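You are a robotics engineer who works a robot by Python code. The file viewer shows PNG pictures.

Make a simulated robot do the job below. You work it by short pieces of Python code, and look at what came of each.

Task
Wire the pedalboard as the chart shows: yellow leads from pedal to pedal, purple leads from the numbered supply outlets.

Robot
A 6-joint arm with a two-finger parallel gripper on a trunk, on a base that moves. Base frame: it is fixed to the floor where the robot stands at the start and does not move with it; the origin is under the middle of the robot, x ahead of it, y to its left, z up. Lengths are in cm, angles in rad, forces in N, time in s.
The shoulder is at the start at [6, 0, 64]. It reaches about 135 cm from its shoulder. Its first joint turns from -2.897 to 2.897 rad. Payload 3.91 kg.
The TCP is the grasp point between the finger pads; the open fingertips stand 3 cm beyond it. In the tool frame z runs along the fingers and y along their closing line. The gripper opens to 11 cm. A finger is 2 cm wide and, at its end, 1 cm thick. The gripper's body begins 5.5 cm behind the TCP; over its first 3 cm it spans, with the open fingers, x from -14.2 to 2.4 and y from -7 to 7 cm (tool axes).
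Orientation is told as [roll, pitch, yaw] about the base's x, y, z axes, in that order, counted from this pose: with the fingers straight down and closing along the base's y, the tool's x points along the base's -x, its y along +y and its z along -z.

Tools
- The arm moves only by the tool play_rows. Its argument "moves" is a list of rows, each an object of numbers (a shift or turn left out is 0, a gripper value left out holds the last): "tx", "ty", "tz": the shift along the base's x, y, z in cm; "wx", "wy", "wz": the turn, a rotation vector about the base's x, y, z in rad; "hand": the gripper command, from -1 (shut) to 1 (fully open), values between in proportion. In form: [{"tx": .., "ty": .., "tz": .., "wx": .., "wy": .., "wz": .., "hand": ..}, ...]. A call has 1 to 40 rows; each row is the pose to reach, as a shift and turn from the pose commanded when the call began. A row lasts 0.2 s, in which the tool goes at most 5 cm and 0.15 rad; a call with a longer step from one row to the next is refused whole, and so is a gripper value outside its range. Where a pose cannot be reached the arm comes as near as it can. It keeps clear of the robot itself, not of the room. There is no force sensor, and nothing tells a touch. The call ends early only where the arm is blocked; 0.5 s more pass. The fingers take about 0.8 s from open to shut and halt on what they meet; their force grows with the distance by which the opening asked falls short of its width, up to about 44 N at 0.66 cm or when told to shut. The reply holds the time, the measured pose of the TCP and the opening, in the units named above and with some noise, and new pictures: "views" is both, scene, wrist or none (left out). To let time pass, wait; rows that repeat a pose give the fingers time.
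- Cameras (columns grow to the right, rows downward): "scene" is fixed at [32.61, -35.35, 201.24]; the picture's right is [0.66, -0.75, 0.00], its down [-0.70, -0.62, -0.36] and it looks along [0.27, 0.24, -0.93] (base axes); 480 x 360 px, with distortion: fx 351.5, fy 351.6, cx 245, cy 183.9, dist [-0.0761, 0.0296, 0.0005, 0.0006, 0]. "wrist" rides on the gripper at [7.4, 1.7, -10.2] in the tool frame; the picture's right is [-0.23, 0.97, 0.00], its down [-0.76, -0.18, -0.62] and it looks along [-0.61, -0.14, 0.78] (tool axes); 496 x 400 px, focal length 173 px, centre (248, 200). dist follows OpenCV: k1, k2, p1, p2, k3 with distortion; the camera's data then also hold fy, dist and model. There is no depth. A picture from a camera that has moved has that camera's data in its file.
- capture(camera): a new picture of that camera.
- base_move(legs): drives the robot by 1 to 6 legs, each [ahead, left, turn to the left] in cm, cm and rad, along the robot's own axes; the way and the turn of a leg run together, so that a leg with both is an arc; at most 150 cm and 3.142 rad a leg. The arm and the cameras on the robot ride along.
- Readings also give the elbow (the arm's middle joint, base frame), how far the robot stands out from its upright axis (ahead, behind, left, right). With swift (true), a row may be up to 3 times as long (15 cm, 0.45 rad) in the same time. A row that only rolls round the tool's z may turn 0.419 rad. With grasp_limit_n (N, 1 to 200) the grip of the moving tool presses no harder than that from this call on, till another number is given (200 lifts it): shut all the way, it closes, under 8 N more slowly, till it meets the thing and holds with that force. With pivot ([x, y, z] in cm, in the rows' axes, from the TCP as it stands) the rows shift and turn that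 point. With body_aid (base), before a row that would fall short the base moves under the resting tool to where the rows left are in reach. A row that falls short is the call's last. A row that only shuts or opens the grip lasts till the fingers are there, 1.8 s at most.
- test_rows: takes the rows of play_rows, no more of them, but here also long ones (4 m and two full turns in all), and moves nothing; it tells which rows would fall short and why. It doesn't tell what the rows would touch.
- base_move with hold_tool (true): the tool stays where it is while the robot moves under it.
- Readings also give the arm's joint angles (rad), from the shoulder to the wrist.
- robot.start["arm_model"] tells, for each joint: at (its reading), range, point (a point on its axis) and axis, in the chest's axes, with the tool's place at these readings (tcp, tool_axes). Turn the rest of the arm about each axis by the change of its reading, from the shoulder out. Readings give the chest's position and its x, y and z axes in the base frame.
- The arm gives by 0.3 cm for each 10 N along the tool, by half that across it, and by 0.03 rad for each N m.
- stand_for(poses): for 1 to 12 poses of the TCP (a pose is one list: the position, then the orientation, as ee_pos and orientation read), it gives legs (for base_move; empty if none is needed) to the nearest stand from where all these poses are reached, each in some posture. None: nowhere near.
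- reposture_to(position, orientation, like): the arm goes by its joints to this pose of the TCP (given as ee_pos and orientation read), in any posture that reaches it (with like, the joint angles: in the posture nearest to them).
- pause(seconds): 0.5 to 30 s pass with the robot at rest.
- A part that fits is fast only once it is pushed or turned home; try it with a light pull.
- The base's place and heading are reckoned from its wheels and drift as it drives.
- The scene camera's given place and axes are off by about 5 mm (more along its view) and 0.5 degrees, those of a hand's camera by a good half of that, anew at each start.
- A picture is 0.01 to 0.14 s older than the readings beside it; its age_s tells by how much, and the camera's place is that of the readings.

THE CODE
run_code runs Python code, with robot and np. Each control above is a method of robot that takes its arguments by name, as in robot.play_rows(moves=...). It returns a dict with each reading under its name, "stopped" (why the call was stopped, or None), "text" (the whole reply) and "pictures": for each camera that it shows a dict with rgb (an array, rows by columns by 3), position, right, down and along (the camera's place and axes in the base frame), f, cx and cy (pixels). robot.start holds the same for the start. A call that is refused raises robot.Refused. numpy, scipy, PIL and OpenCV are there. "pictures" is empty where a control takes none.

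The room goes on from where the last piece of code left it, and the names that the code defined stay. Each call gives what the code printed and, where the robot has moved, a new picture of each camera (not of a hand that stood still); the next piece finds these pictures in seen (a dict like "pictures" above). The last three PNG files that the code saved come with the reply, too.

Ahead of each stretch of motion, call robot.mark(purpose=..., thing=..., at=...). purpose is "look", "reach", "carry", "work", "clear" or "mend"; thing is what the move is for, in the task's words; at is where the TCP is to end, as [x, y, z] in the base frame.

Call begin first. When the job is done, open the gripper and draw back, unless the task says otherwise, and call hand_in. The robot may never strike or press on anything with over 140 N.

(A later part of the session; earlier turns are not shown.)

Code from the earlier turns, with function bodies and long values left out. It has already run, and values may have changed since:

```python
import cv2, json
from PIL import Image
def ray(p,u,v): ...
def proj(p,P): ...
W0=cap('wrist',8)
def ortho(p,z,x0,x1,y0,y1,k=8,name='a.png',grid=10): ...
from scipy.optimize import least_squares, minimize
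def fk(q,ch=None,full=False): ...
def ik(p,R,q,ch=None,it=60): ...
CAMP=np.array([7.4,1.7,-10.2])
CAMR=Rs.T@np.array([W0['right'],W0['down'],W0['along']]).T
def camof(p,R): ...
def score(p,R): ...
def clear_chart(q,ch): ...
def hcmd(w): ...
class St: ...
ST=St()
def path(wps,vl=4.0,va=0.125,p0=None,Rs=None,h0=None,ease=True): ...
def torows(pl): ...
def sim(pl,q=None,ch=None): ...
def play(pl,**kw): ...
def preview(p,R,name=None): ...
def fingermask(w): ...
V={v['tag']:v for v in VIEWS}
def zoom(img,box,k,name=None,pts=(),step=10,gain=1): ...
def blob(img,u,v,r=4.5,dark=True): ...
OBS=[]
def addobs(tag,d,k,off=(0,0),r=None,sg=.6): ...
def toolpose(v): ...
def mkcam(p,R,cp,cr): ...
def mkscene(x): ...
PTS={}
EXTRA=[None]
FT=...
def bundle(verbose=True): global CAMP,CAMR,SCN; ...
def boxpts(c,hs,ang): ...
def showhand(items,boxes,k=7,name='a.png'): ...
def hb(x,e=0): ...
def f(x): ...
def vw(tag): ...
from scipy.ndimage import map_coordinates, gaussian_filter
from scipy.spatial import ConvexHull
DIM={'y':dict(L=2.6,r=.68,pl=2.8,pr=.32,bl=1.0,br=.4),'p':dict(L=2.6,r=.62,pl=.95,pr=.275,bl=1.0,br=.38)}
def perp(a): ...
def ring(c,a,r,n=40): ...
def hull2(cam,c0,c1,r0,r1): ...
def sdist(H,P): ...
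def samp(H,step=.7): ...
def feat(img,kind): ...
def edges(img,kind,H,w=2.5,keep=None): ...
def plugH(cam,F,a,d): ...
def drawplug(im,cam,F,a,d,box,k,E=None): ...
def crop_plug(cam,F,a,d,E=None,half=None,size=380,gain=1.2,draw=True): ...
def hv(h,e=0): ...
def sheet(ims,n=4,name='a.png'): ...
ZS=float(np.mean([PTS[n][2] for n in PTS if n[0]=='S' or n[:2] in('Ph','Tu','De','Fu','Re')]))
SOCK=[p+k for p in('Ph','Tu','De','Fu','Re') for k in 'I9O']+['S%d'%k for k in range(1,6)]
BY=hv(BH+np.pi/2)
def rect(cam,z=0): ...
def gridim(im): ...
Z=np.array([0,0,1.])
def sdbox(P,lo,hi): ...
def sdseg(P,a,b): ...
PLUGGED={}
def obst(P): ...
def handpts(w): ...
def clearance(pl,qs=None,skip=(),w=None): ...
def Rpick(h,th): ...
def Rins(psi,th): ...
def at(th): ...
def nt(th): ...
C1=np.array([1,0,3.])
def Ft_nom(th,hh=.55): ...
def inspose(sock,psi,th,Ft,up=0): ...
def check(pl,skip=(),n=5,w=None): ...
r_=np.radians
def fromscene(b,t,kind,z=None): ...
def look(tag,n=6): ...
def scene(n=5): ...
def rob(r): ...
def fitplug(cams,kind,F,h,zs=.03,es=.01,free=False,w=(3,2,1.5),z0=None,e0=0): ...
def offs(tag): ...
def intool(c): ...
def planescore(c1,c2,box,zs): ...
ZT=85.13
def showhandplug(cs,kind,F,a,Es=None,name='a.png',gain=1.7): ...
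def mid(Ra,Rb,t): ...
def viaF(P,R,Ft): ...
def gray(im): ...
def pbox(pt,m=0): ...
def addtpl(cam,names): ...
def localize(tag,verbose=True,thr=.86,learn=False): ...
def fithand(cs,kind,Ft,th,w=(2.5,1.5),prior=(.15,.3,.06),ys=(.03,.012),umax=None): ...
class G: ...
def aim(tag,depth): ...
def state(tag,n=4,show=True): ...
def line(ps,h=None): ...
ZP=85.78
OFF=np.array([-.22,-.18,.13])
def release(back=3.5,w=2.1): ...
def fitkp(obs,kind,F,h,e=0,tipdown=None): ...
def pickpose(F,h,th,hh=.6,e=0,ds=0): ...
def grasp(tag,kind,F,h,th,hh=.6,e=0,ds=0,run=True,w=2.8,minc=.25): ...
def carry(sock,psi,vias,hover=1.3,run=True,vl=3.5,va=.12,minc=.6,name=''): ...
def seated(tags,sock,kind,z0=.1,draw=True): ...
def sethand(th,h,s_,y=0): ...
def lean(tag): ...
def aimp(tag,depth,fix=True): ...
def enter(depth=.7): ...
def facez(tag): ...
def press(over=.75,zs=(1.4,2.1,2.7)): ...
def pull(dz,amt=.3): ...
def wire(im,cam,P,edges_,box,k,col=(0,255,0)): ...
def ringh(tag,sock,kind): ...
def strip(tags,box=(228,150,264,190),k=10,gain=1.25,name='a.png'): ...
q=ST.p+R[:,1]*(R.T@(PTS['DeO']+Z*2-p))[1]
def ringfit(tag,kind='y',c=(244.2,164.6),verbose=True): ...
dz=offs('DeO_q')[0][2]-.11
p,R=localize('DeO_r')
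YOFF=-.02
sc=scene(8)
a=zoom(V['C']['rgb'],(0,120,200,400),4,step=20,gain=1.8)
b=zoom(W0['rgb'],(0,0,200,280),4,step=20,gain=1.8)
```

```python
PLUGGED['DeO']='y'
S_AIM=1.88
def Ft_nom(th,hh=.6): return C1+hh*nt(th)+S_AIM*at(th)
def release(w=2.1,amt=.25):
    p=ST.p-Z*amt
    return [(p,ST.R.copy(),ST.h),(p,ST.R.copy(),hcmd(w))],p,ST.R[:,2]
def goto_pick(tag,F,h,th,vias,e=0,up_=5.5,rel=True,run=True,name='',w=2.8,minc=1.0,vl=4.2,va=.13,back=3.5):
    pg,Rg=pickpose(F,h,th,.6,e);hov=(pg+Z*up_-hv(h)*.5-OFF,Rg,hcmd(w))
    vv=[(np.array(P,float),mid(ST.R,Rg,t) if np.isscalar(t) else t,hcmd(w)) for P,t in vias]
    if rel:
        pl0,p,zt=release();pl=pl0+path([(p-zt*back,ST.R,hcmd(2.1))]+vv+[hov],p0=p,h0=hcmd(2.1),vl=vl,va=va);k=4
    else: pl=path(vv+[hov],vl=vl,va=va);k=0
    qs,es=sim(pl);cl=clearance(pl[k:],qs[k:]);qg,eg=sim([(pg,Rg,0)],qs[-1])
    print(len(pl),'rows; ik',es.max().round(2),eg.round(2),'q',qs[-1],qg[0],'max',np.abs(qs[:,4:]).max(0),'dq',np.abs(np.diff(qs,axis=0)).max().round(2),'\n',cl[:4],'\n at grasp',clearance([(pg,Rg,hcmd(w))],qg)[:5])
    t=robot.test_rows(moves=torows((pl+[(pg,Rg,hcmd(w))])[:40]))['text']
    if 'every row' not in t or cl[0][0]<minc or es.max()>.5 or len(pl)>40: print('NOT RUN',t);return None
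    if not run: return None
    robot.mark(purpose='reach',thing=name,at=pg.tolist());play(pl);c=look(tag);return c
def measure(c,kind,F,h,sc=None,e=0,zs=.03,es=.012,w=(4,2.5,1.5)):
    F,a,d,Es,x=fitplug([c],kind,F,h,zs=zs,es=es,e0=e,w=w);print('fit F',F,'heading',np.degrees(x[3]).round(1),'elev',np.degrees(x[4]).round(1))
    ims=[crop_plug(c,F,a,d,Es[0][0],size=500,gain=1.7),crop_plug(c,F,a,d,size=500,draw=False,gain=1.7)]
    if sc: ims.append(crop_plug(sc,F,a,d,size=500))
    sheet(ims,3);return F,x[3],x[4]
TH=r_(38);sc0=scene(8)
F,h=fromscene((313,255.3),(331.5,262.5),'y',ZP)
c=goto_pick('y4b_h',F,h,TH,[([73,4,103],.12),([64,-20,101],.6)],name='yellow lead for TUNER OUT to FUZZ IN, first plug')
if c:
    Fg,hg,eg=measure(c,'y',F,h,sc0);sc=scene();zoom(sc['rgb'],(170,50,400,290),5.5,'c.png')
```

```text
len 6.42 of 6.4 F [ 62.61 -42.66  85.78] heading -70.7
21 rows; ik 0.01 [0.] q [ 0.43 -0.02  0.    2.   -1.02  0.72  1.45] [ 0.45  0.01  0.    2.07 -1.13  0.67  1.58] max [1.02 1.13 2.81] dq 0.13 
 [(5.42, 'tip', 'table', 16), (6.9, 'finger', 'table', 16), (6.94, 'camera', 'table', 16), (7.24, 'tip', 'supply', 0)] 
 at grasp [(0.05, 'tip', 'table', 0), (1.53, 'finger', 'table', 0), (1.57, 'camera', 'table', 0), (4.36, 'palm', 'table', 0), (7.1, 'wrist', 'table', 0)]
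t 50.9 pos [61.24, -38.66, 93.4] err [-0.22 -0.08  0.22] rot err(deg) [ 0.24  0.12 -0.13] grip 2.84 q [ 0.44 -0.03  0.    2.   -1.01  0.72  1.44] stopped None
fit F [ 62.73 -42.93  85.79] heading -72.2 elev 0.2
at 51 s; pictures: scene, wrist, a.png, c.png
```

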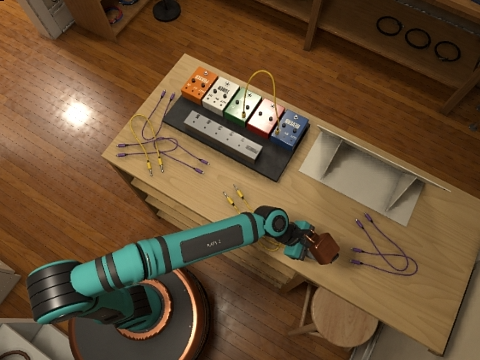

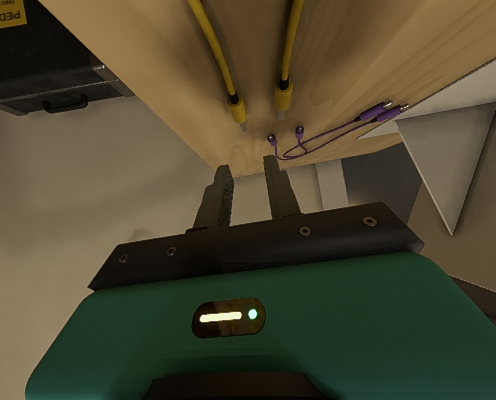

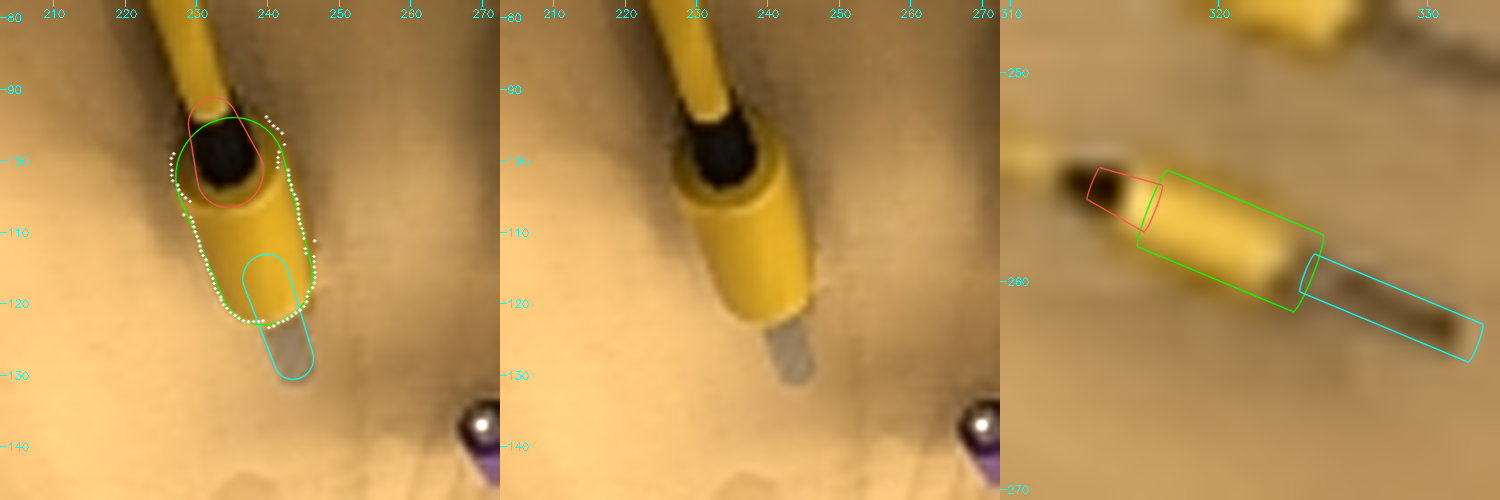

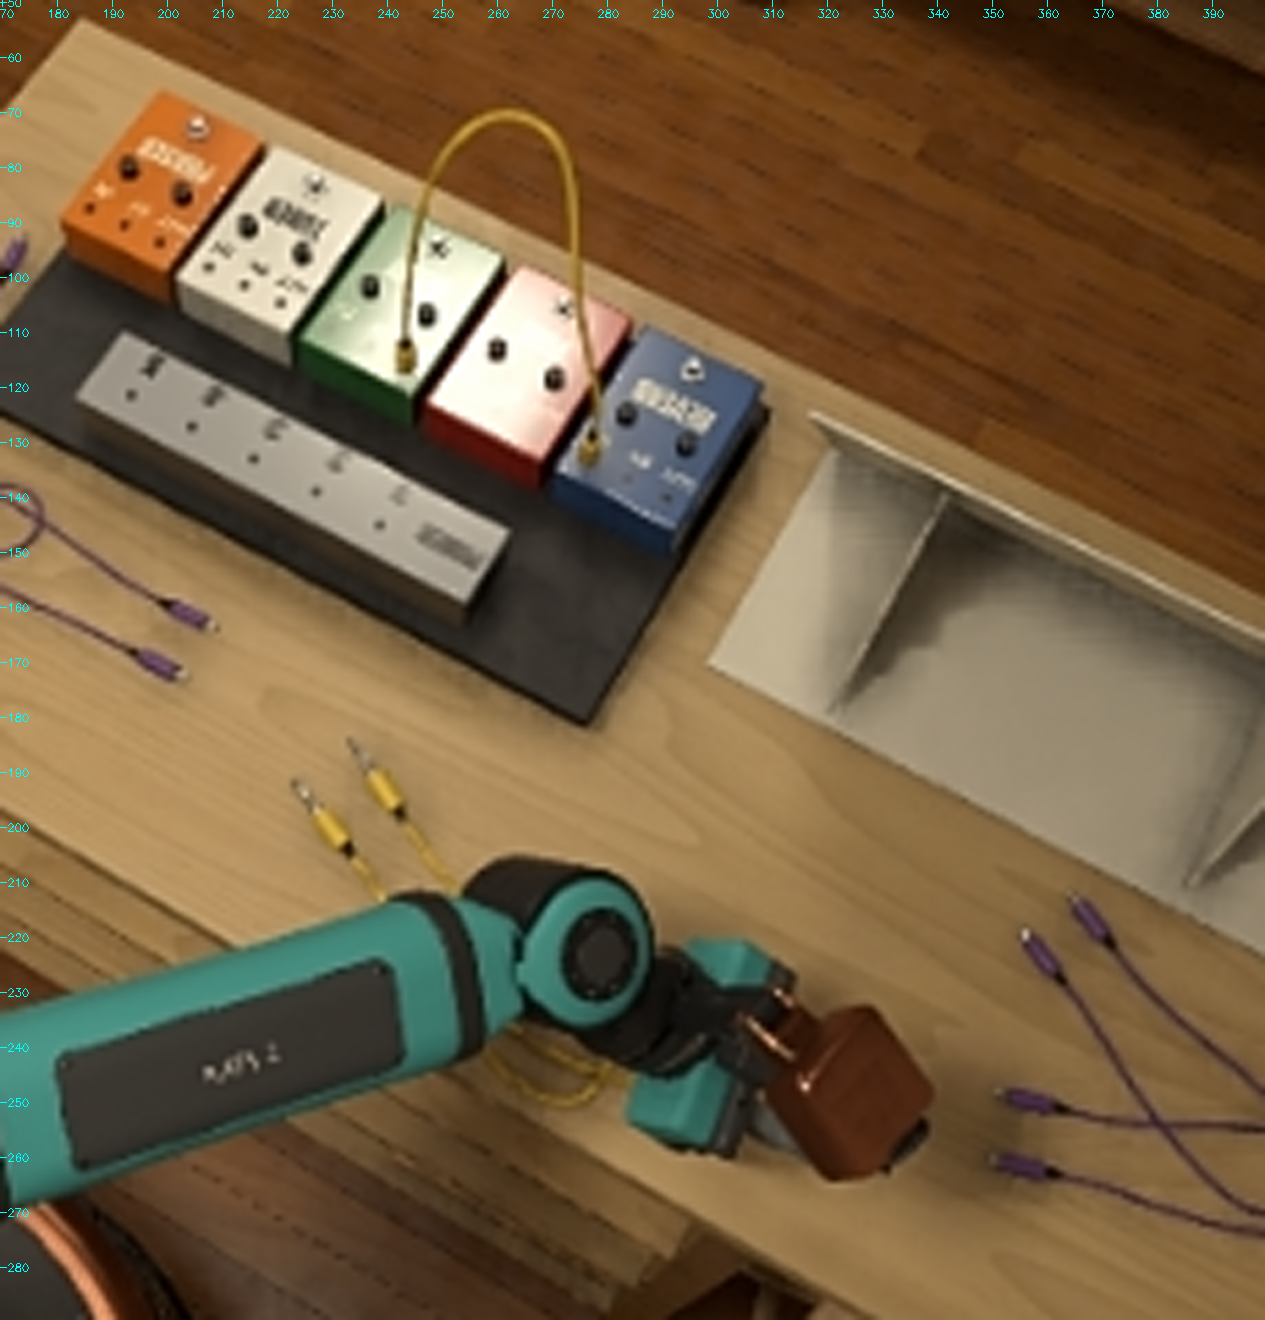

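```python
DIM['y'].update(br=.37)
def arc_edges(img,cam,C,a,r,away,sign,w=1.8,cone=100,minst=5):
    """edges on the part of a circle (centre C, axis a) that faces the picture direction 'away'"""
    H=proj(cam,ring(C,a,r,48));H=H[ConvexHull(H).vertices];P,N=samp(H,.7);m=N@away>np.cos(np.radians(cone));P,N=P[m],N[m]
    if not len(P): return np.zeros((0,2)),np.zeros(0)
    g=np.asarray(img,np.float32);o=np.arange(-w-1,w+1.01,.125);X=P[:,None]+N[:,None]*o[None,:,None]
    x0,y0=np.maximum(np.floor(X.reshape(-1,2).min(0)).astype(int)-4,0);x1,y1=np.ceil(X.reshape(-1,2).max(0)).astype(int)+5
    sub=g[y0:y1,x0:x1]
    if sub.size==0: return np.zeros((0,2)),np.zeros(0)
    L=map_coordinates(sub@np.array([.4,.4,.2],np.float32),[X[...,1]-y0,X[...,0]-x0],order=3,mode='nearest');k=4
    D=(L[:,2*k:]-L[:,:-2*k]);oo=o[k:-k]
    if sign==0: sign=np.sign(D[:,np.abs(oo)<w][np.arange(len(P)),np.abs(D[:,np.abs(oo)<w]).argmax(1)].sum())
    D=D*sign;D[:,np.abs(oo)>w]=0;j=D.argmax(1);st=D[np.arange(len(P)),j];good=(st>minst)&(np.abs(oo[j])<w-.1)
    return (P+N*oo[j][:,None])[good],np.clip(st[good]/20,.3,1)
def circH(cam,C,a,r): H=proj(cam,ring(C,a,r,48));return H[ConvexHull(H).vertices]
EB=.12 # edges of bright things read this many px too far out
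def parts(c,kind,F,a,w,keep=None):
    d=DIM[kind];Cr=F-a*d['L'];away=proj(c,F)[0]-proj(c,Cr)[0];away/=np.linalg.norm(away)
    E0=edges(c['rgb'],kind,plugH(c,F,a,d),w,keep)
    if (c['position']-Cr)@a>-1: return [E0,(np.zeros((0,2)),np.zeros(0)),(np.zeros((0,2)),np.zeros(0))]
    return [E0,arc_edges(c['rgb'],c,Cr,a,d['br'],away,1,min(w,2.2),95),arc_edges(c['rgb'],c,Cr,a,d['r'],away,0,min(w,1.5),45)]
def partres(c,kind,F,a,Es,db=0):
    d=DIM[kind];Cr=F-a*d['L'];r=[]
    for H,(E,wt),b in zip((lambda:plugH(c,F,a,d),lambda:circH(c,Cr,a,d['br']),lambda:circH(c,Cr,a,d['r'])),Es,(EB,db,0)):
        if len(E): r.append(rob((sdist(H(),E)-b)/.35)*wt*.5)
    return np.concatenate(r) if r else np.zeros(0)
def zrest(kind,e):
    d=DIM[kind];return ZT+max(d['r']*np.cos(e)+max(0,d['L']*np.sin(e)),d['pr']+(d['pl']-d['pr'])*np.sin(-e))
def showparts(c,kind,F,a,Es,size=500,gain=1.7,half=None):
    return [crop_plug(c,F,a,DIM[kind],np.vstack([E for E,_ in Es]),size=size,gain=gain,half=half),crop_plug(c,F,a,DIM[kind],size=size,draw=False,gain=gain,half=half)]
def measure(c,kind,F,h,sc=None,e=0,zs=.03,es=.06,w=(4,2.5,1.5,1.3),ss=.5):
    x=np.r_[F,h,e,0];F0=np.array(F)
    for ww in w:
        Es=parts(c,kind,x[:3],hv(x[3],x[4]),ww)
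        x=least_squares(lambda x:np.r_[partres(c,kind,x[:3],hv(x[3],x[4]),Es,x[5]),(x[2]-zrest(kind,x[4]))/zs,(x[4]-e)/es,x[5]/.2,(x[:3]-F0)@hv(h)/ss],x).x
    F,a=x[:3],hv(x[3],x[4]);print('fit F',F,'heading',np.degrees(x[3]).round(1),'elev',np.degrees(x[4]).round(1),'along shift',((F-F0)@hv(h)).round(2),[len(E) for E,_ in Es])
    ims=showparts(c,kind,F,a,Es)
    if sc: ims.append(crop_plug(sc,F,a,DIM[kind],size=500))
    sheet(ims,3);return F,x[3],x[4]
def inhand(tag,Ft=None,th=None,w=(2.5,1.5,1.2),prior=(.2,.3,.07),show=True,name='a.png',gain=1.6):
    kind=G.kind;Ft=G.Ft if Ft is None else Ft;th=G.th if th is None else th;c=intool(vw(tag));umax=252.3 if kind=='y' else 251.8
    def un(x): F=Ft+x[0]*nt(th)+x[1]*at(th);F[1]=YOFF;return F,at(th+x[2])
    x=np.zeros(4)
    for ww in w:
        Es=parts(c,kind,*un(x),ww,keep=lambda E:E[:,0]<umax)
        x=least_squares(lambda x:np.r_[partres(c,kind,*un(x),Es,x[3]),x/np.array([*prior,.2])],x).x
    F,a=un(x);t=th+x[2];dd=F-C1;print(tag,'in hand: theta',np.degrees(t).round(1),'h',(dd@nt(t)).round(3),'s',(dd@at(t)).round(3),'tip',F+a*DIM[kind]['pl'],[len(E) for E,_ in Es])
    ims=showparts(c,kind,F,a,Es,gain=gain,half=20)
    if show: sheet(ims,2,name)
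    return F,t,ims
G.kind='y';ims=[]
for t,th_,s_ in(('y3a_c',41,2),('y3a_i',41,2),('y3a_n',41,2),('y3b_hc',46,1.6),('DeO_i',46,1.6),('DeO_r',40,1.65)):
    ims+=inhand(t,C1+.62*nt(r_(th_))+s_*at(r_(th_)),r_(th_),show=False)[2][:1]
sheet(ims,3,'b.png')
for t,s_ in(('y3a_n','ReI'),('DeO_r','DeO')):
    p,R=V[t]['tp'];Fs=R.T@(PTS[s_]-p);aS=R.T@(-Z);th_=np.arctan2(-aS[0],aS[2]);print('truth',t,np.degrees(th_).round(1),(Fs-C1)@nt(th_),(Fs-C1)@at(th_),Fs[1])
measure(vw('y3a_h'),'y',np.array([77.6,-34.5,85.78]),r_(-47.5));measure(vw('y3b_h'),'y',np.array([76.8,-18.7,85.9]),r_(-84.4),e=r_(-12))
Fg,hg,eg=measure(vw('y4b_h'),'y',np.array([62.61,-42.66,85.78]),r_(-71),sc0)
```

```text
y3a_c in hand: theta 41.7 h 0.55 s 2.025 tip [-2.62 -0.02  6.24] [40, 21, 18]
y3a_i in hand: theta 38.8 h 0.534 s 1.989 tip [-2.42 -0.02  6.4 ] [47, 23, 18]
y3a_n in hand: theta 40.7 h 0.547 s 2.003 tip [-2.55 -0.02  6.28] [43, 21, 20]
y3b_hc in hand: theta 41.6 h 0.628 s 1.555 tip [-2.36 -0.02  5.84] [56, 23, 16]
DeO_i in hand: theta 44.9 h 0.688 s 1.63 tip [-2.62 -0.02  5.65] [60, 22, 19]
DeO_r in hand: theta 40.0 h 0.681 s 1.57 tip [-2.33 -0.02  5.91] [51, 23, 19]
truth y3a_n 41.0 0.6107576774274912 2.0490126367869848 -0.0043592395733017195
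truth DeO_r 39.4 0.6165184211695458 1.6338292675864212 -0.03664922531642481
fit F [ 77.57 -34.38  85.8 ] heading -47.9 elev 0.5 along shift -0.11 [70, 21, 19]
fit F [ 76.81 -18.65  85.95] heading -84.3 elev -11.9 along shift -0.05 [92, 19, 17]
fit F [ 62.64 -42.59  85.96] heading -72.2 elev 4.2 along shift -0.06 [92, 21, 19]
at 51 s; pictures: b.png, a.png
```

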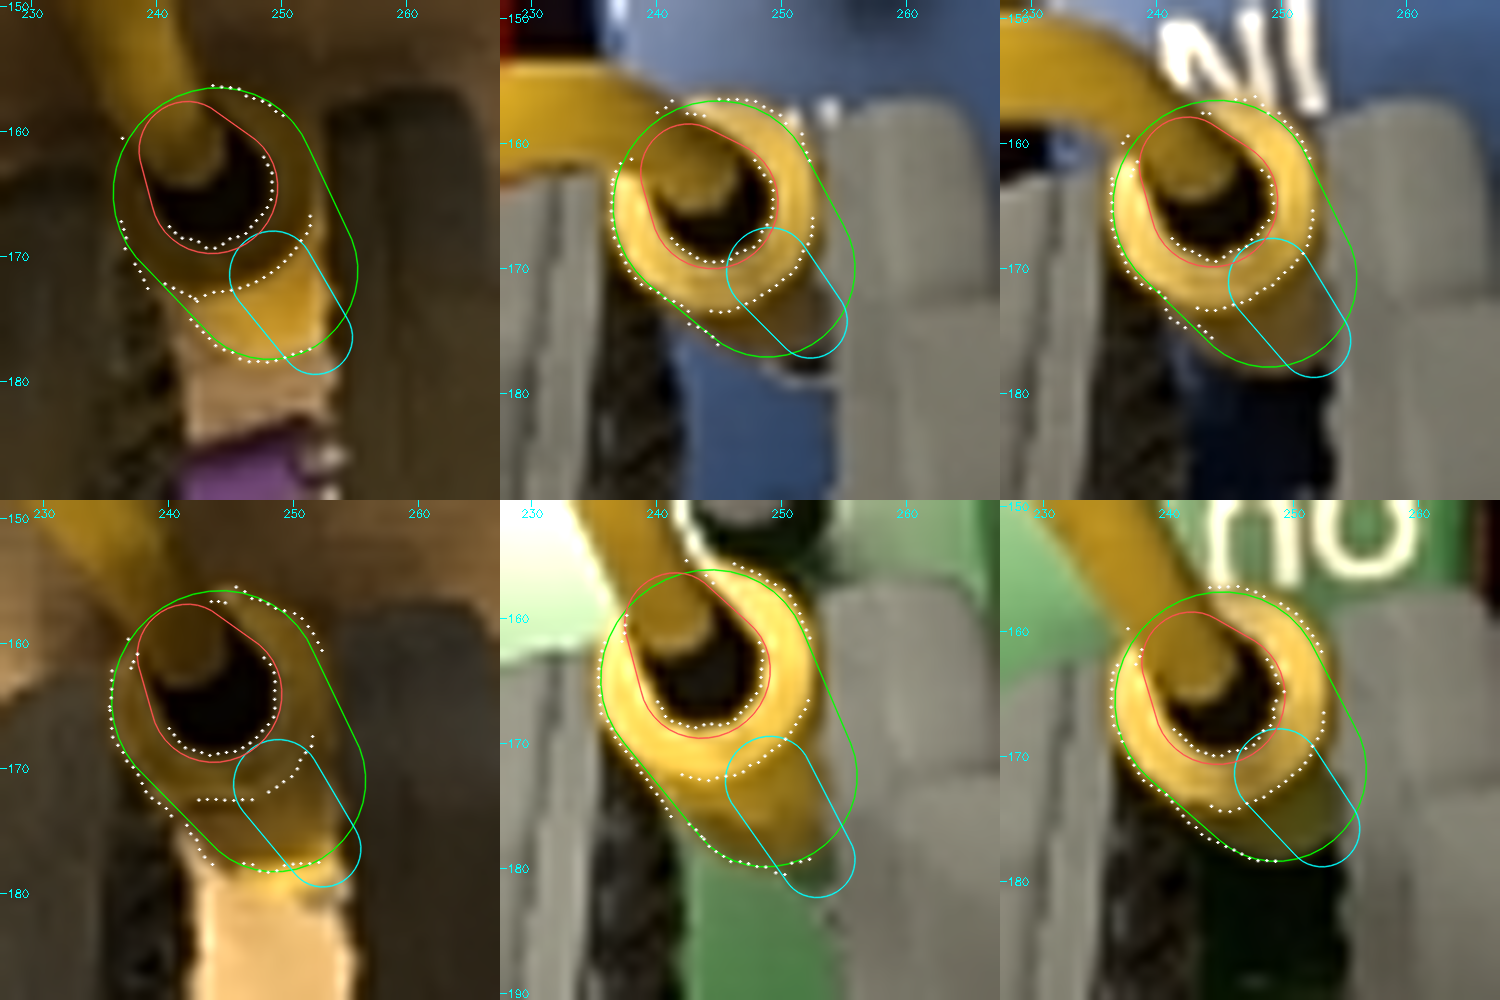

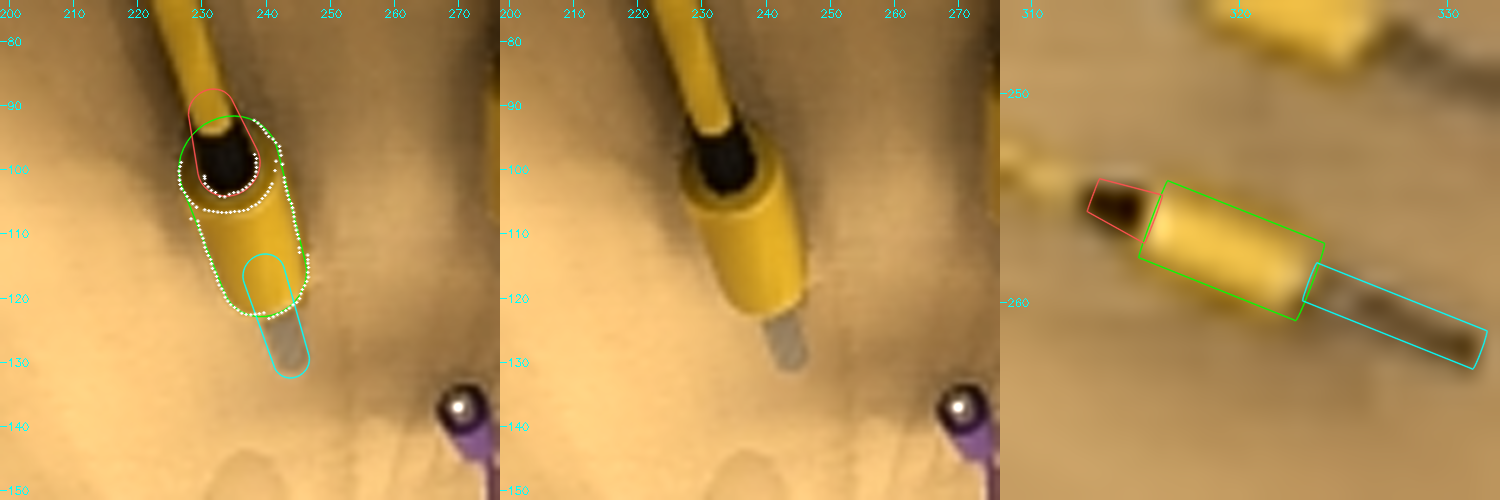

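```python
def grasp(tag,kind,F,h,th,e=0,hh=None,ds=0,run=True,w=2.8,minc=.25,show=True):
    o,_=offs(tag);o=.6*o+.4*OFF
    if hh is None:
        zg=F[2]-(S_AIM+ds)*np.sin(e);hh=min(.75,(zg-ZT-.04)/np.cos(e))
    pg,Rg=pickpose(F,h,th,hh,e,ds)
    pl=path([(pg-o+Z*1.2,Rg,hcmd(w)),(pg-o,Rg,hcmd(w))],vl=2.2) if ST.p[2]-pg[2]>2.2 else path([(pg-o,Rg,hcmd(w))],vl=1.5)
    pl.append((pl[-1][0],Rg,-1.0))
    cl=clearance([(p+o,R,hh_) for p,R,hh_ in pl],sim(pl)[0]);print('h',round(hh,2),'offset',o,cl[:5])
    t=robot.test_rows(moves=torows(pl))['text']
    if 'every row' not in t or min(c[0] for c in cl if c[1:3] not in(('tip','table'),('tip','board')))<minc: print('NOT RUN',t);return None
    if not run: return None
    play(pl);G.kind=kind;G.th=th;G.Ft=Ft_nom(th,hh)+ds*at(th);G.ctag=tag+'c';c=look(G.ctag)
    F_,t_,_=inhand(G.ctag,prior=(.15,.3,.03));G.fit=(F_,t_)
    return c
c=grasp('y4b_h','y',Fg,hg,r_(39.5),eg)
```

```text
h 0.66 offset [-0.19 -0.1   0.18] [(0.04, 'tip', 'table', 3), (0.83, 'camera', 'table', 3), (1.43, 'finger', 'table', 3), (3.98, 'palm', 'table', 3), (6.47, 'wrist', 'table', 3)]
t 52.5 pos [61.64, -39.05, 87.76] err [-0.06 -0.08  0.23] rot err(deg) [-0.11  0.    0.21] grip 1.22 q [ 0.43  0.02  0.    2.08 -1.22  0.69  1.69] stopped None
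y4b_hc in hand: theta 38.1 h 0.508 s 2.014 tip [-2.37 -0.02  6.48] [45, 22, 17]
at 53 s; pictures: scene, wrist, a.png
```

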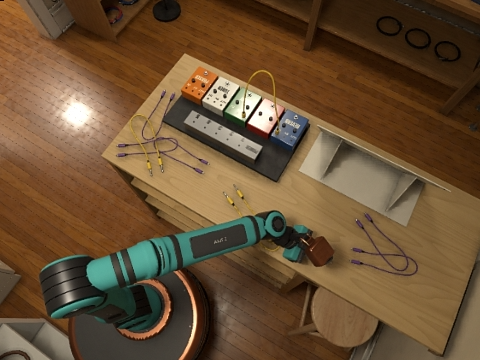

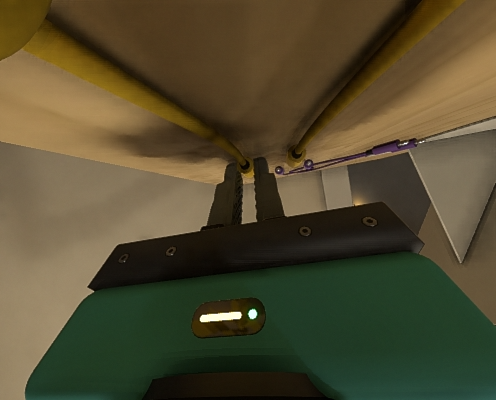

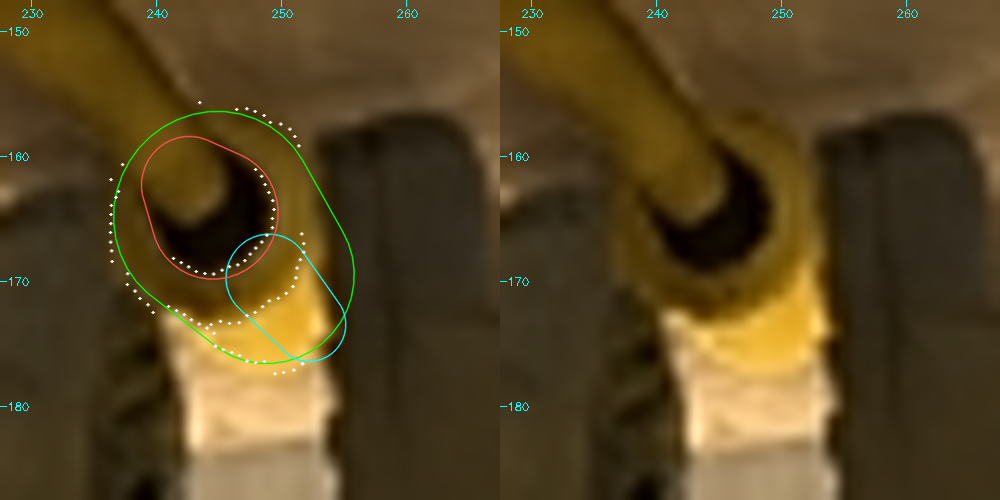

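```python
OFFI=np.array([-.36,-.2,.1])
def carry(sock,psi,vias,hover=1.3,run=True,vl=3.8,va=.125,minc=.6,name='',box=(110,40,400,290),k=4.8):
    G.sock=sock;G.psi=psi;ph,Rh=inspose(sock,psi,G.th,G.Ft,DIM[G.kind]['pl']+hover);ph=ph-OFFI
    pl=path([viaF(P,mid(ST.R,Rh,t) if np.isscalar(t) else t,G.Ft) for P,t in vias]+[(ph,Rh)],vl=vl,va=va)
    qs,es=sim(pl);cl=clearance(pl[1:],qs[1:],w=1.3)
    T_=np.array([p+R@(G.Ft+at(G.th)*s_) for p,R,h in pl[2:] for s_ in(DIM[G.kind]['pl'],0)]);pc=min((round(float(d.min()),2),k_) for k_,d in obst(T_).items())
    pi_,Ri=inspose(sock,psi,G.th,G.Ft,0);qi,ei=sim([(pi_,Ri,0)],qs[-1])
    print(len(pl),'rows; ik',es.max().round(2),ei.round(2),'q',qs[-1],qi[0],'max',np.abs(qs[:,4:]).max(0),'dq',np.abs(np.diff(qs,axis=0)).max().round(2),'\n',cl[:4],'plug',pc,'\n seated',clearance([(pi_,Ri,hcmd(2.1))])[:5])
    t=robot.test_rows(moves=torows((pl+[(pi_,Ri,-1)])[:40]))['text']
    if 'every row' not in t or cl[0][0]<minc or es.max()>.5 or len(pl)>40: print('NOT RUN',t);return False
    if not run: return True
    robot.mark(purpose='carry',thing=name,at=(ph-Z*(DIM[G.kind]['pl']+hover)).tolist());G.name=name
    play(pl);hoverlook(box,k);return True
def hoverlook(box=(110,40,400,290),k=4.8):
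    G.htag=G.sock+'_i';c=look(G.htag);localize(G.htag,learn=True);sc=scene()
    F_,t_,ims=inhand(G.htag,prior=(.15,.3,.03),show=False,gain=1.3);G.fit2=(F_,t_)
    sheet(ims+[crop_plug(intool(vw(G.ctag)),F_,at(t_),DIM[G.kind],half=20,size=500,gain=1.6)],3)
    zoom(c['rgb'],(0,0,496,300),2.6,'b.png',step=20);zoom(sc['rgb'],box,k,'c.png')
sethand(38.6,.52,2.0,YOFF);F0=ST.p+ST.R@G.Ft
carry('FuI',r_(13),[(F0+[-.7,1,4.5],.03),([55,-34,101],.42),([51.5,-20,105],.82),([60,-3,104],1.),([77,5.3,99.5],1.)],name='yellow plug into FUZZ IN')
```

```text
29 rows; ik 0.0 [0.] q [-0.06  0.09  0.    1.71  0.16  0.69  2.88] [-0.06  0.09  0.    1.77  0.18  0.62  2.86] max [1.16 1.22 2.88] dq 0.15 
 [(2.4, 'tip', 'plugDeO', 27), (4.06, 'finger', 'plugDeO', 27), (4.69, 'housing', 'supply', 27), (4.73, 'tip', 'pedals', 27)] plug (1.18, 'pedals') 
 seated [(0.73, 'tip', 'pedals', 0), (1.36, 'tip', 'plugDeO', 0), (1.4, 'finger', 'plugDeO', 0), (2.08, 'housing', 'supply', 0), (2.58, 'tip', 'knobs', 0)]
t 59.0 pos [82.48, 6.74, 99.28] err [-0.07  0.1   0.26] rot err(deg) [ 0.02  0.1  -0.04] grip 0.0 q [-0.06  0.08  0.    1.71  0.16  0.69  2.88] stopped None
loc FuI_i 27 pts, median err 0.07 corr [-0.17 -0.08 -0.13] [ 0.02  0.04 -0.01] actual-cmd [-0.36 -0.01  0.14] [0.06 0.11 0.01]
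FuI_i in hand: theta 38.7 h 0.509 s 1.998 tip [-2.39 -0.02  6.43] [0, 1, 0]
at 59 s; pictures: scene, wrist, a.png, b.png, c.png
```

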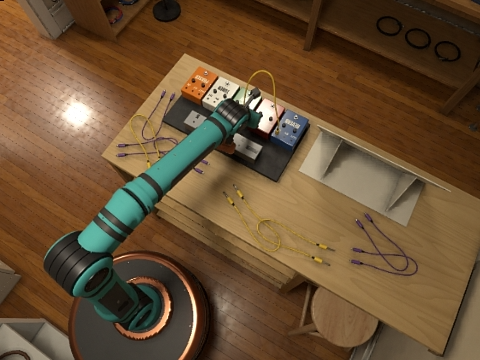

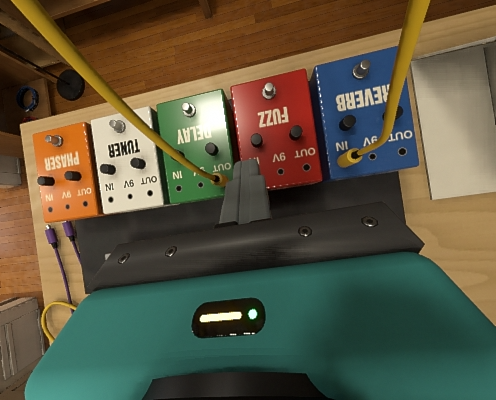

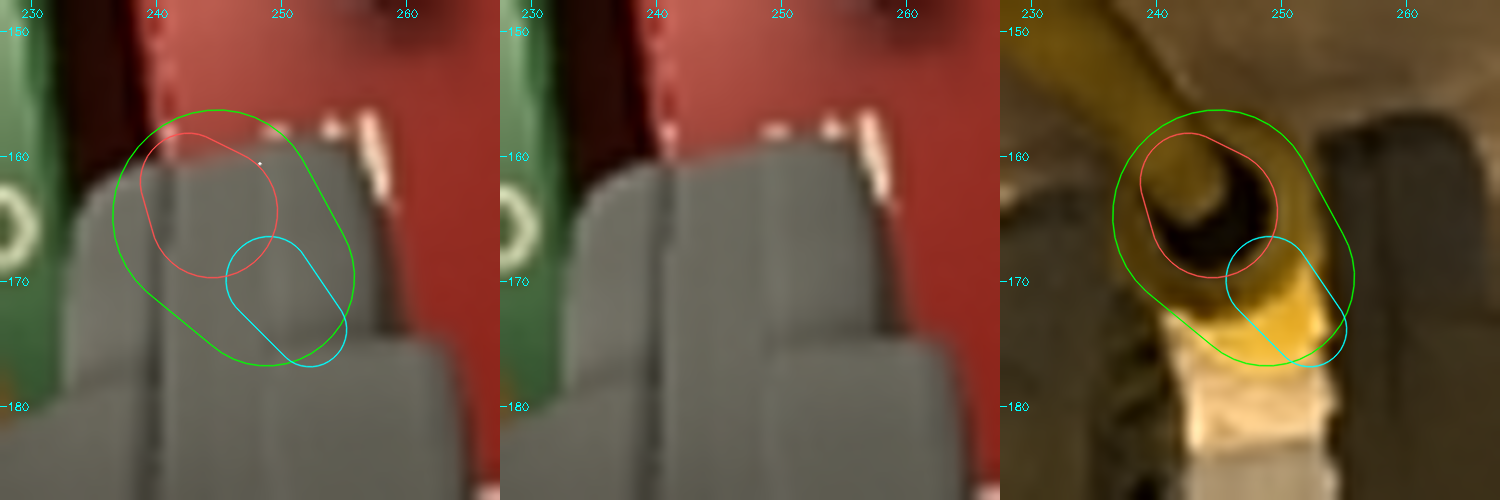

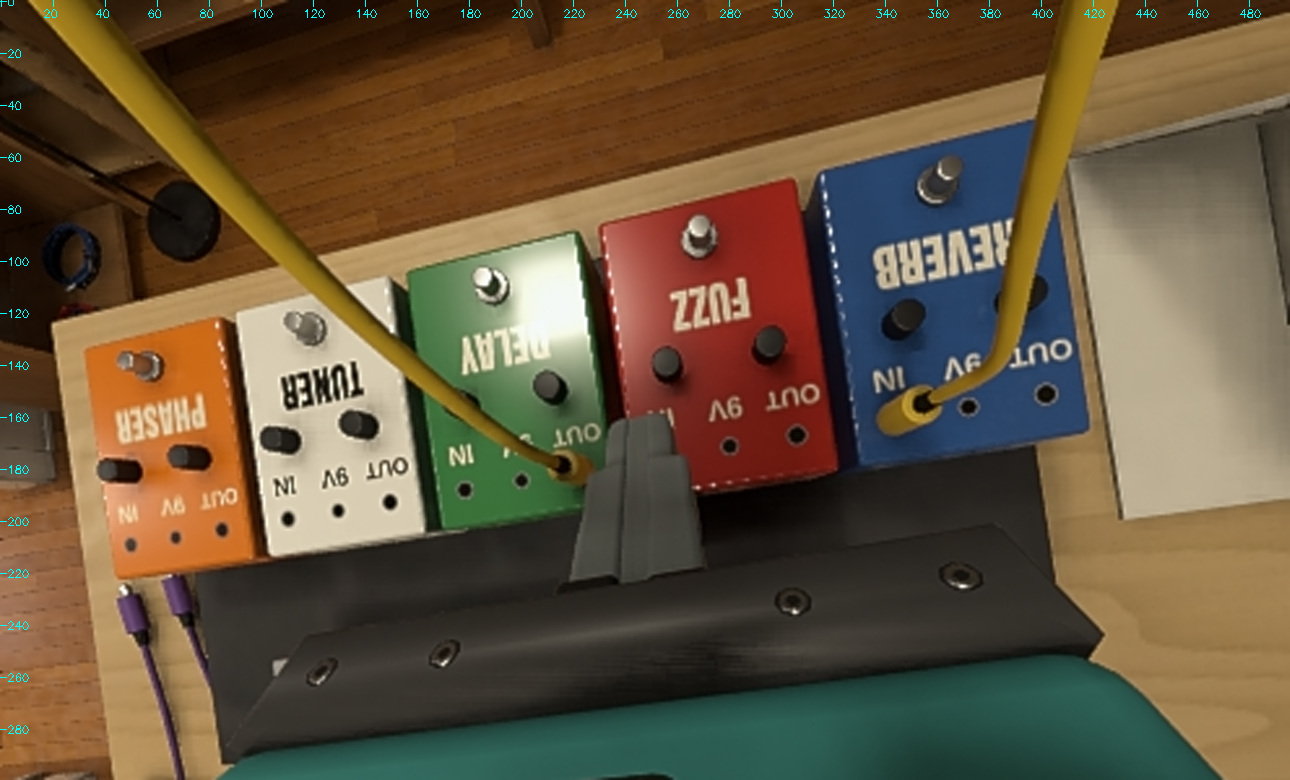

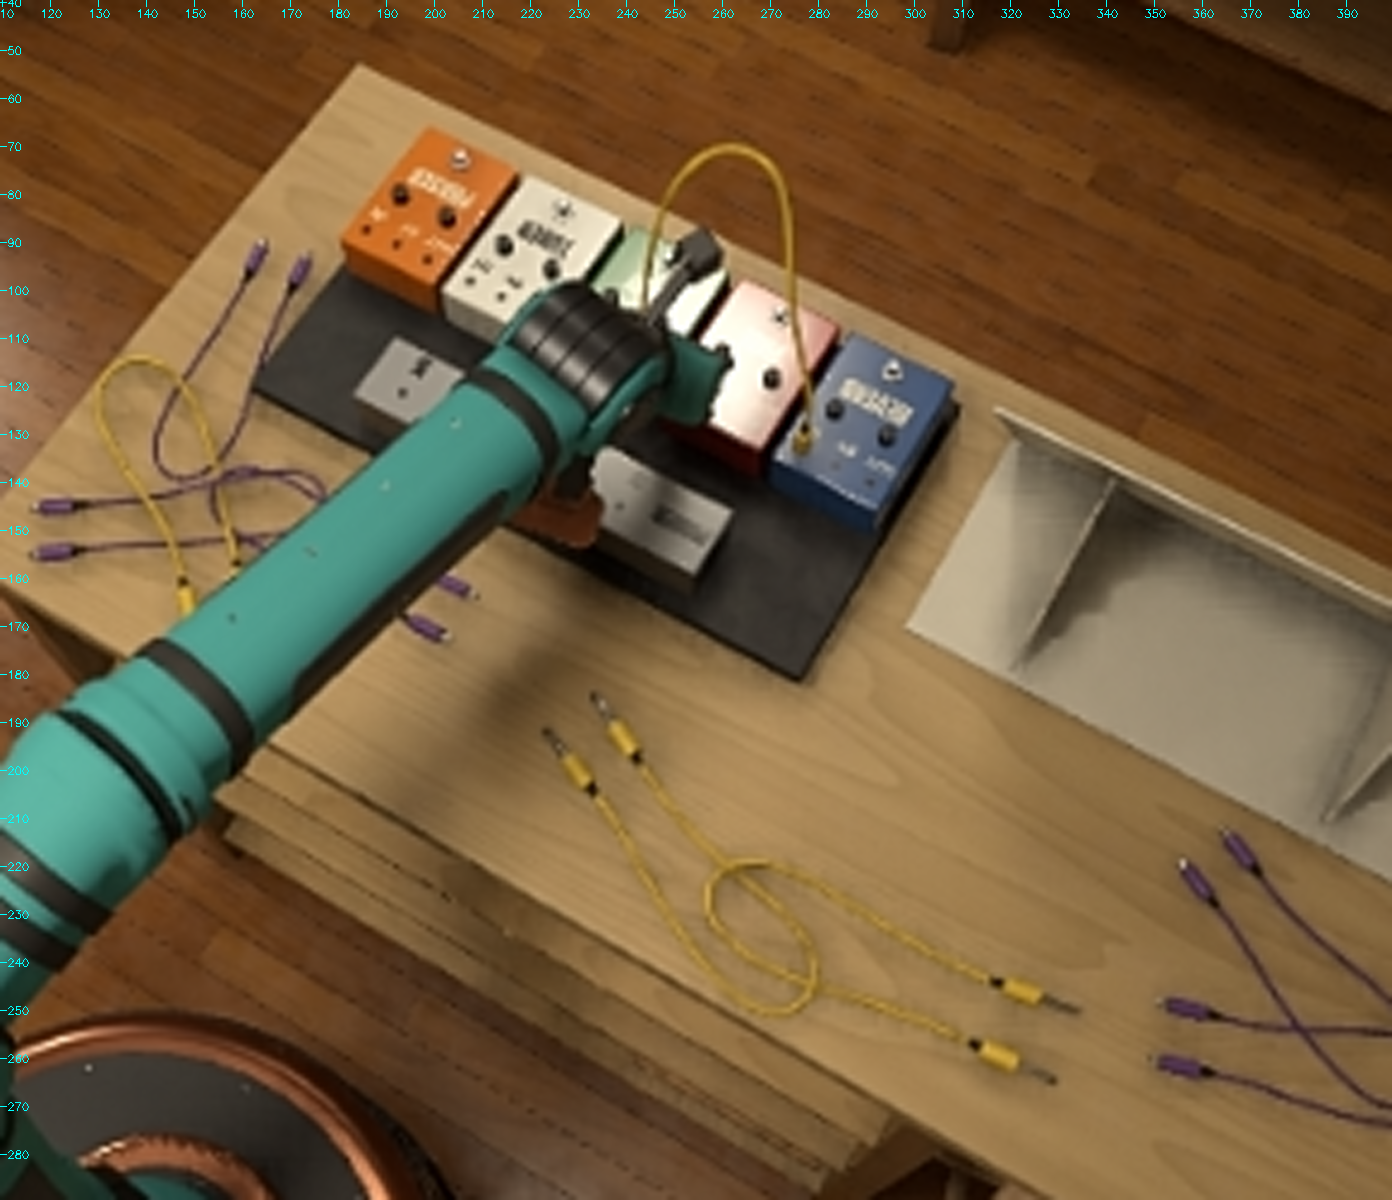

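```python
def patchobs(tag):
    cam=vw(tag);im,uv=rect(cam);g=gray(im);out=[]
    for n in SOCK:
        if n in('ReI','DeO'): continue
        u,v=proj(cam,PTS[n])[0]
        if not(8<u<488 and 8<v<392) or fingermask(1.3)[int(v),int(u)] or DM1[int(v),int(u)]<7: continue
        rr=np.linalg.norm(proj(cam,PTS[n]+BY*.36)[0]-[u,v])+2.2
        if rr>7: continue
        try: u2,v2=blob(cam['rgb'],u,v,rr)
        except Exception: continue
        if np.hypot(u2-u,v2-v)<.5: out.append((tag,n,u2,v2,.15))
    return out
DM1=cv2.distanceTransform(1-fingermask(1.3),cv2.DIST_L2,3)
OBS0=list(OBS);PTS0={k:v.copy() for k,v in PTS.items()};SAVE=(CAMP.copy(),CAMR.copy(),dict(SCN),{t:V[t].get('cam') for t in V})
for t in('y3a_i','y3a_j','y3a_n','DeO_i','DeO_j','DeO_r','FuI_i'): OBS+=patchobs(t)
print(len(OBS)-len(OBS0))
EX0=EXTRA[0];EXTRA[0]=lambda cp,cr:EX0(cp,cr)*.02
bundle(False)
print({n:(PTS[n]-PTS0[n]).round(2).tolist() for n in('PhI','De9','ReO','S1','S5','tNL','cb')})
cT=mkcam(np.zeros(3),np.eye(3),CAMP,CAMR)
for (P,uv) in FT:
    o,d=ray(cT,*uv);print(P,o+d*(P[1]-o[1])/d[1],'at z=3:',o+d*(3-o[2])/d[2])
NEW=(CAMP.copy(),CAMR.copy(),dict(SCN),{k:v.copy() for k,v in PTS.items()})
CAMP,CAMR,SCN=SAVE[0],SAVE[1],SAVE[2];PTS.update(PTS0);EXTRA[0]=EX0;OBS1=list(OBS)
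for t,cm in SAVE[3].items():
    if cm: V[t]['cam']=cm
sc=scene(8);zoom(sc['rgb'],(215,175,345,280),10,'a.png')
zoom(V['y4b_h']['rgb'],(200,145,300,235),12,'b.png',gain=2.2);
```

```text
67
cam [  7.1    1.58 -10.39] +- [0.08 0.06 0.07] [-0.23 -0.08 -0.14] +- [0.07 0.14 0.09] scene [-0.04  0.04  0.83] [-0.12  0.44 -0.07]
fingers [ 0.01 -0.03 -0.01 -0.02  0.02 -0.03 -0.   -0.02  0.04 -0.01 -0.01 -0.02]
{'PhI': [-0.01, -0.02, 0.24], 'De9': [-0.0, 0.03, 0.26], 'ReO': [0.01, 0.11, 0.3], 'S1': [0.02, 0.04, 0.25], 'S5': [-0.0, -0.01, 0.25], 'tNL': [0.03, -0.05, 0.24], 'cb': [0.02, 0.1, 0.28]}
(1, -1.61, 3) [ 1.02 -1.61  2.66] at z=3: [ 0.86 -1.69  3.  ]
(1, 1.61, 3) [ 3.71  1.61 -3.06] at z=3: [0.91 1.63 3.  ]
(1, -5.505, 3) [ 1.02 -5.5   2.73] at z=3: [ 0.89 -5.65  3.  ]
(1, 5.505, 3) [0.92 5.5  2.95] at z=3: [0.9  5.52 3.  ]
(-1, -5.505, 3) [-0.79 -5.5   2.65] at z=3: [-1.01 -5.7   3.  ]
(-1, 5.505, 3) [-1.05  5.5   2.91] at z=3: [-1.11  5.53  3.  ]
at 59 s; pictures: a.png, b.png
```

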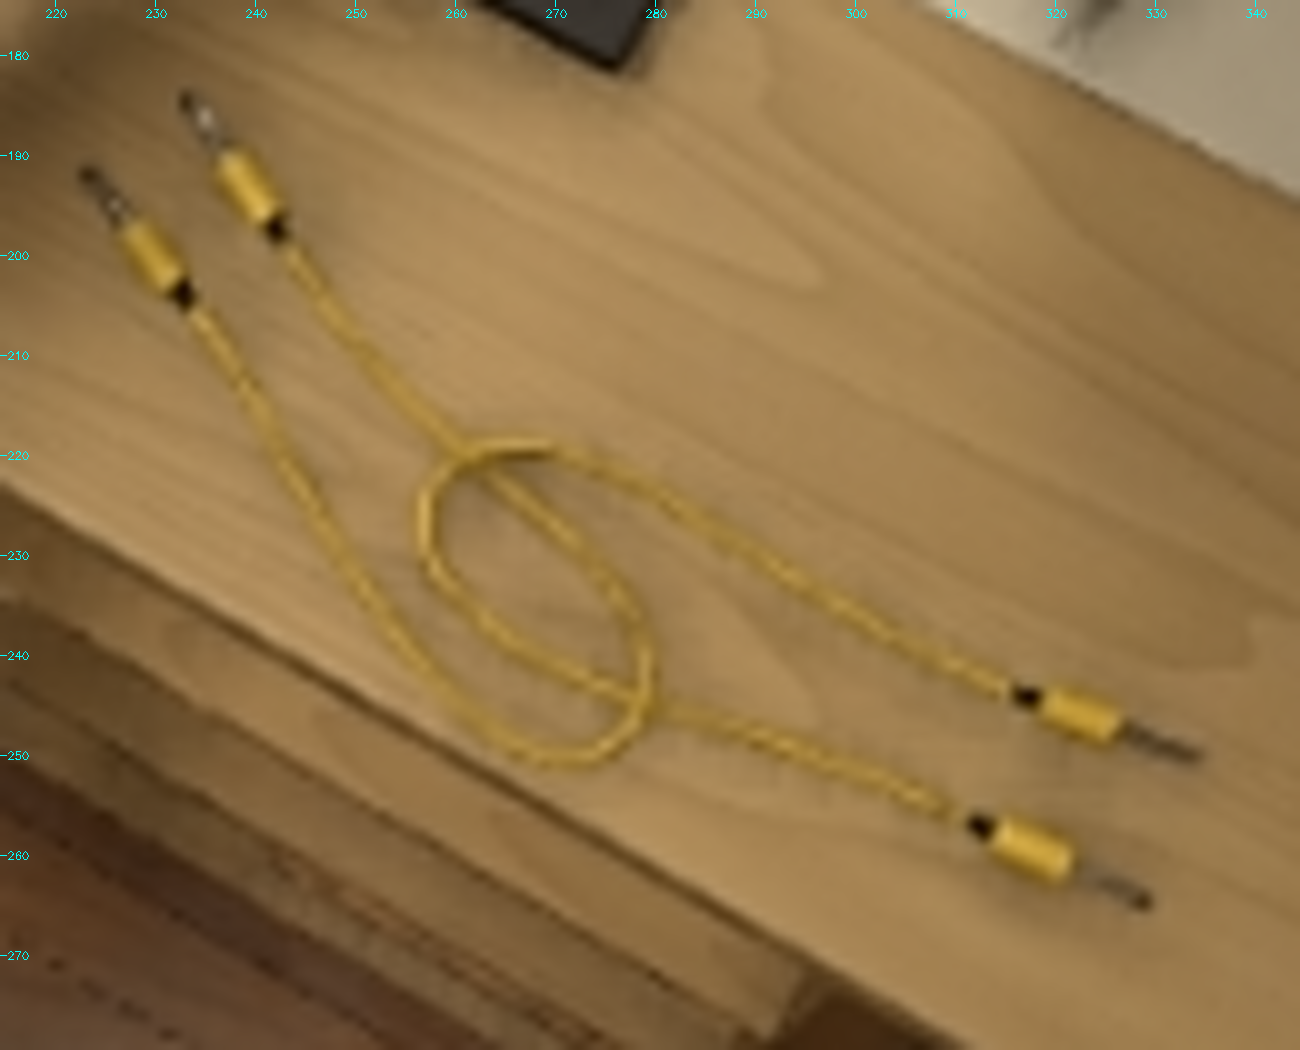

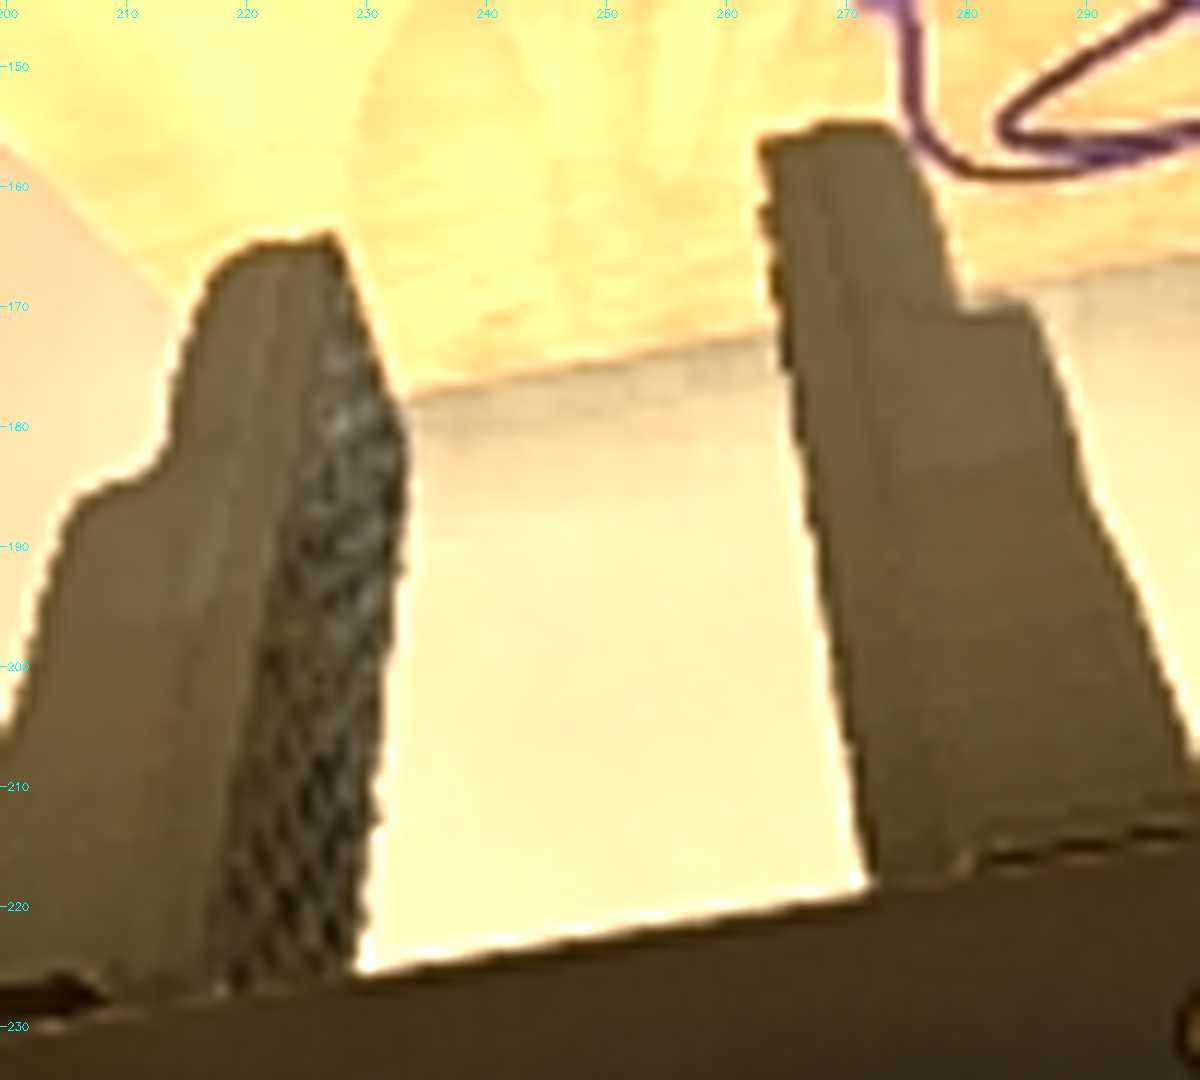

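```python
a=zoom(V['y3b_h']['rgb'],(60,135,170,200),12,gain=1.6);b=zoom(V['y3b_hc']['rgb'],(35,185,145,235),12,gain=2.2)
Image.fromarray(np.vstack([a,b])).save('a.png')
a=zoom(W0['rgb'],(35,188,105,228),16,gain=1.4);b=zoom(V['A']['rgb'],(0,155,70,205),16,gain=1.4);Image.fromarray(np.vstack([a,b])).save('b.png')
zoom(V['y4b_hc']['rgb'],(0,0,250,170),4,'c.png',gain=2.5);
```

```text
at 59 s; pictures: a.png, b.png, c.png
```

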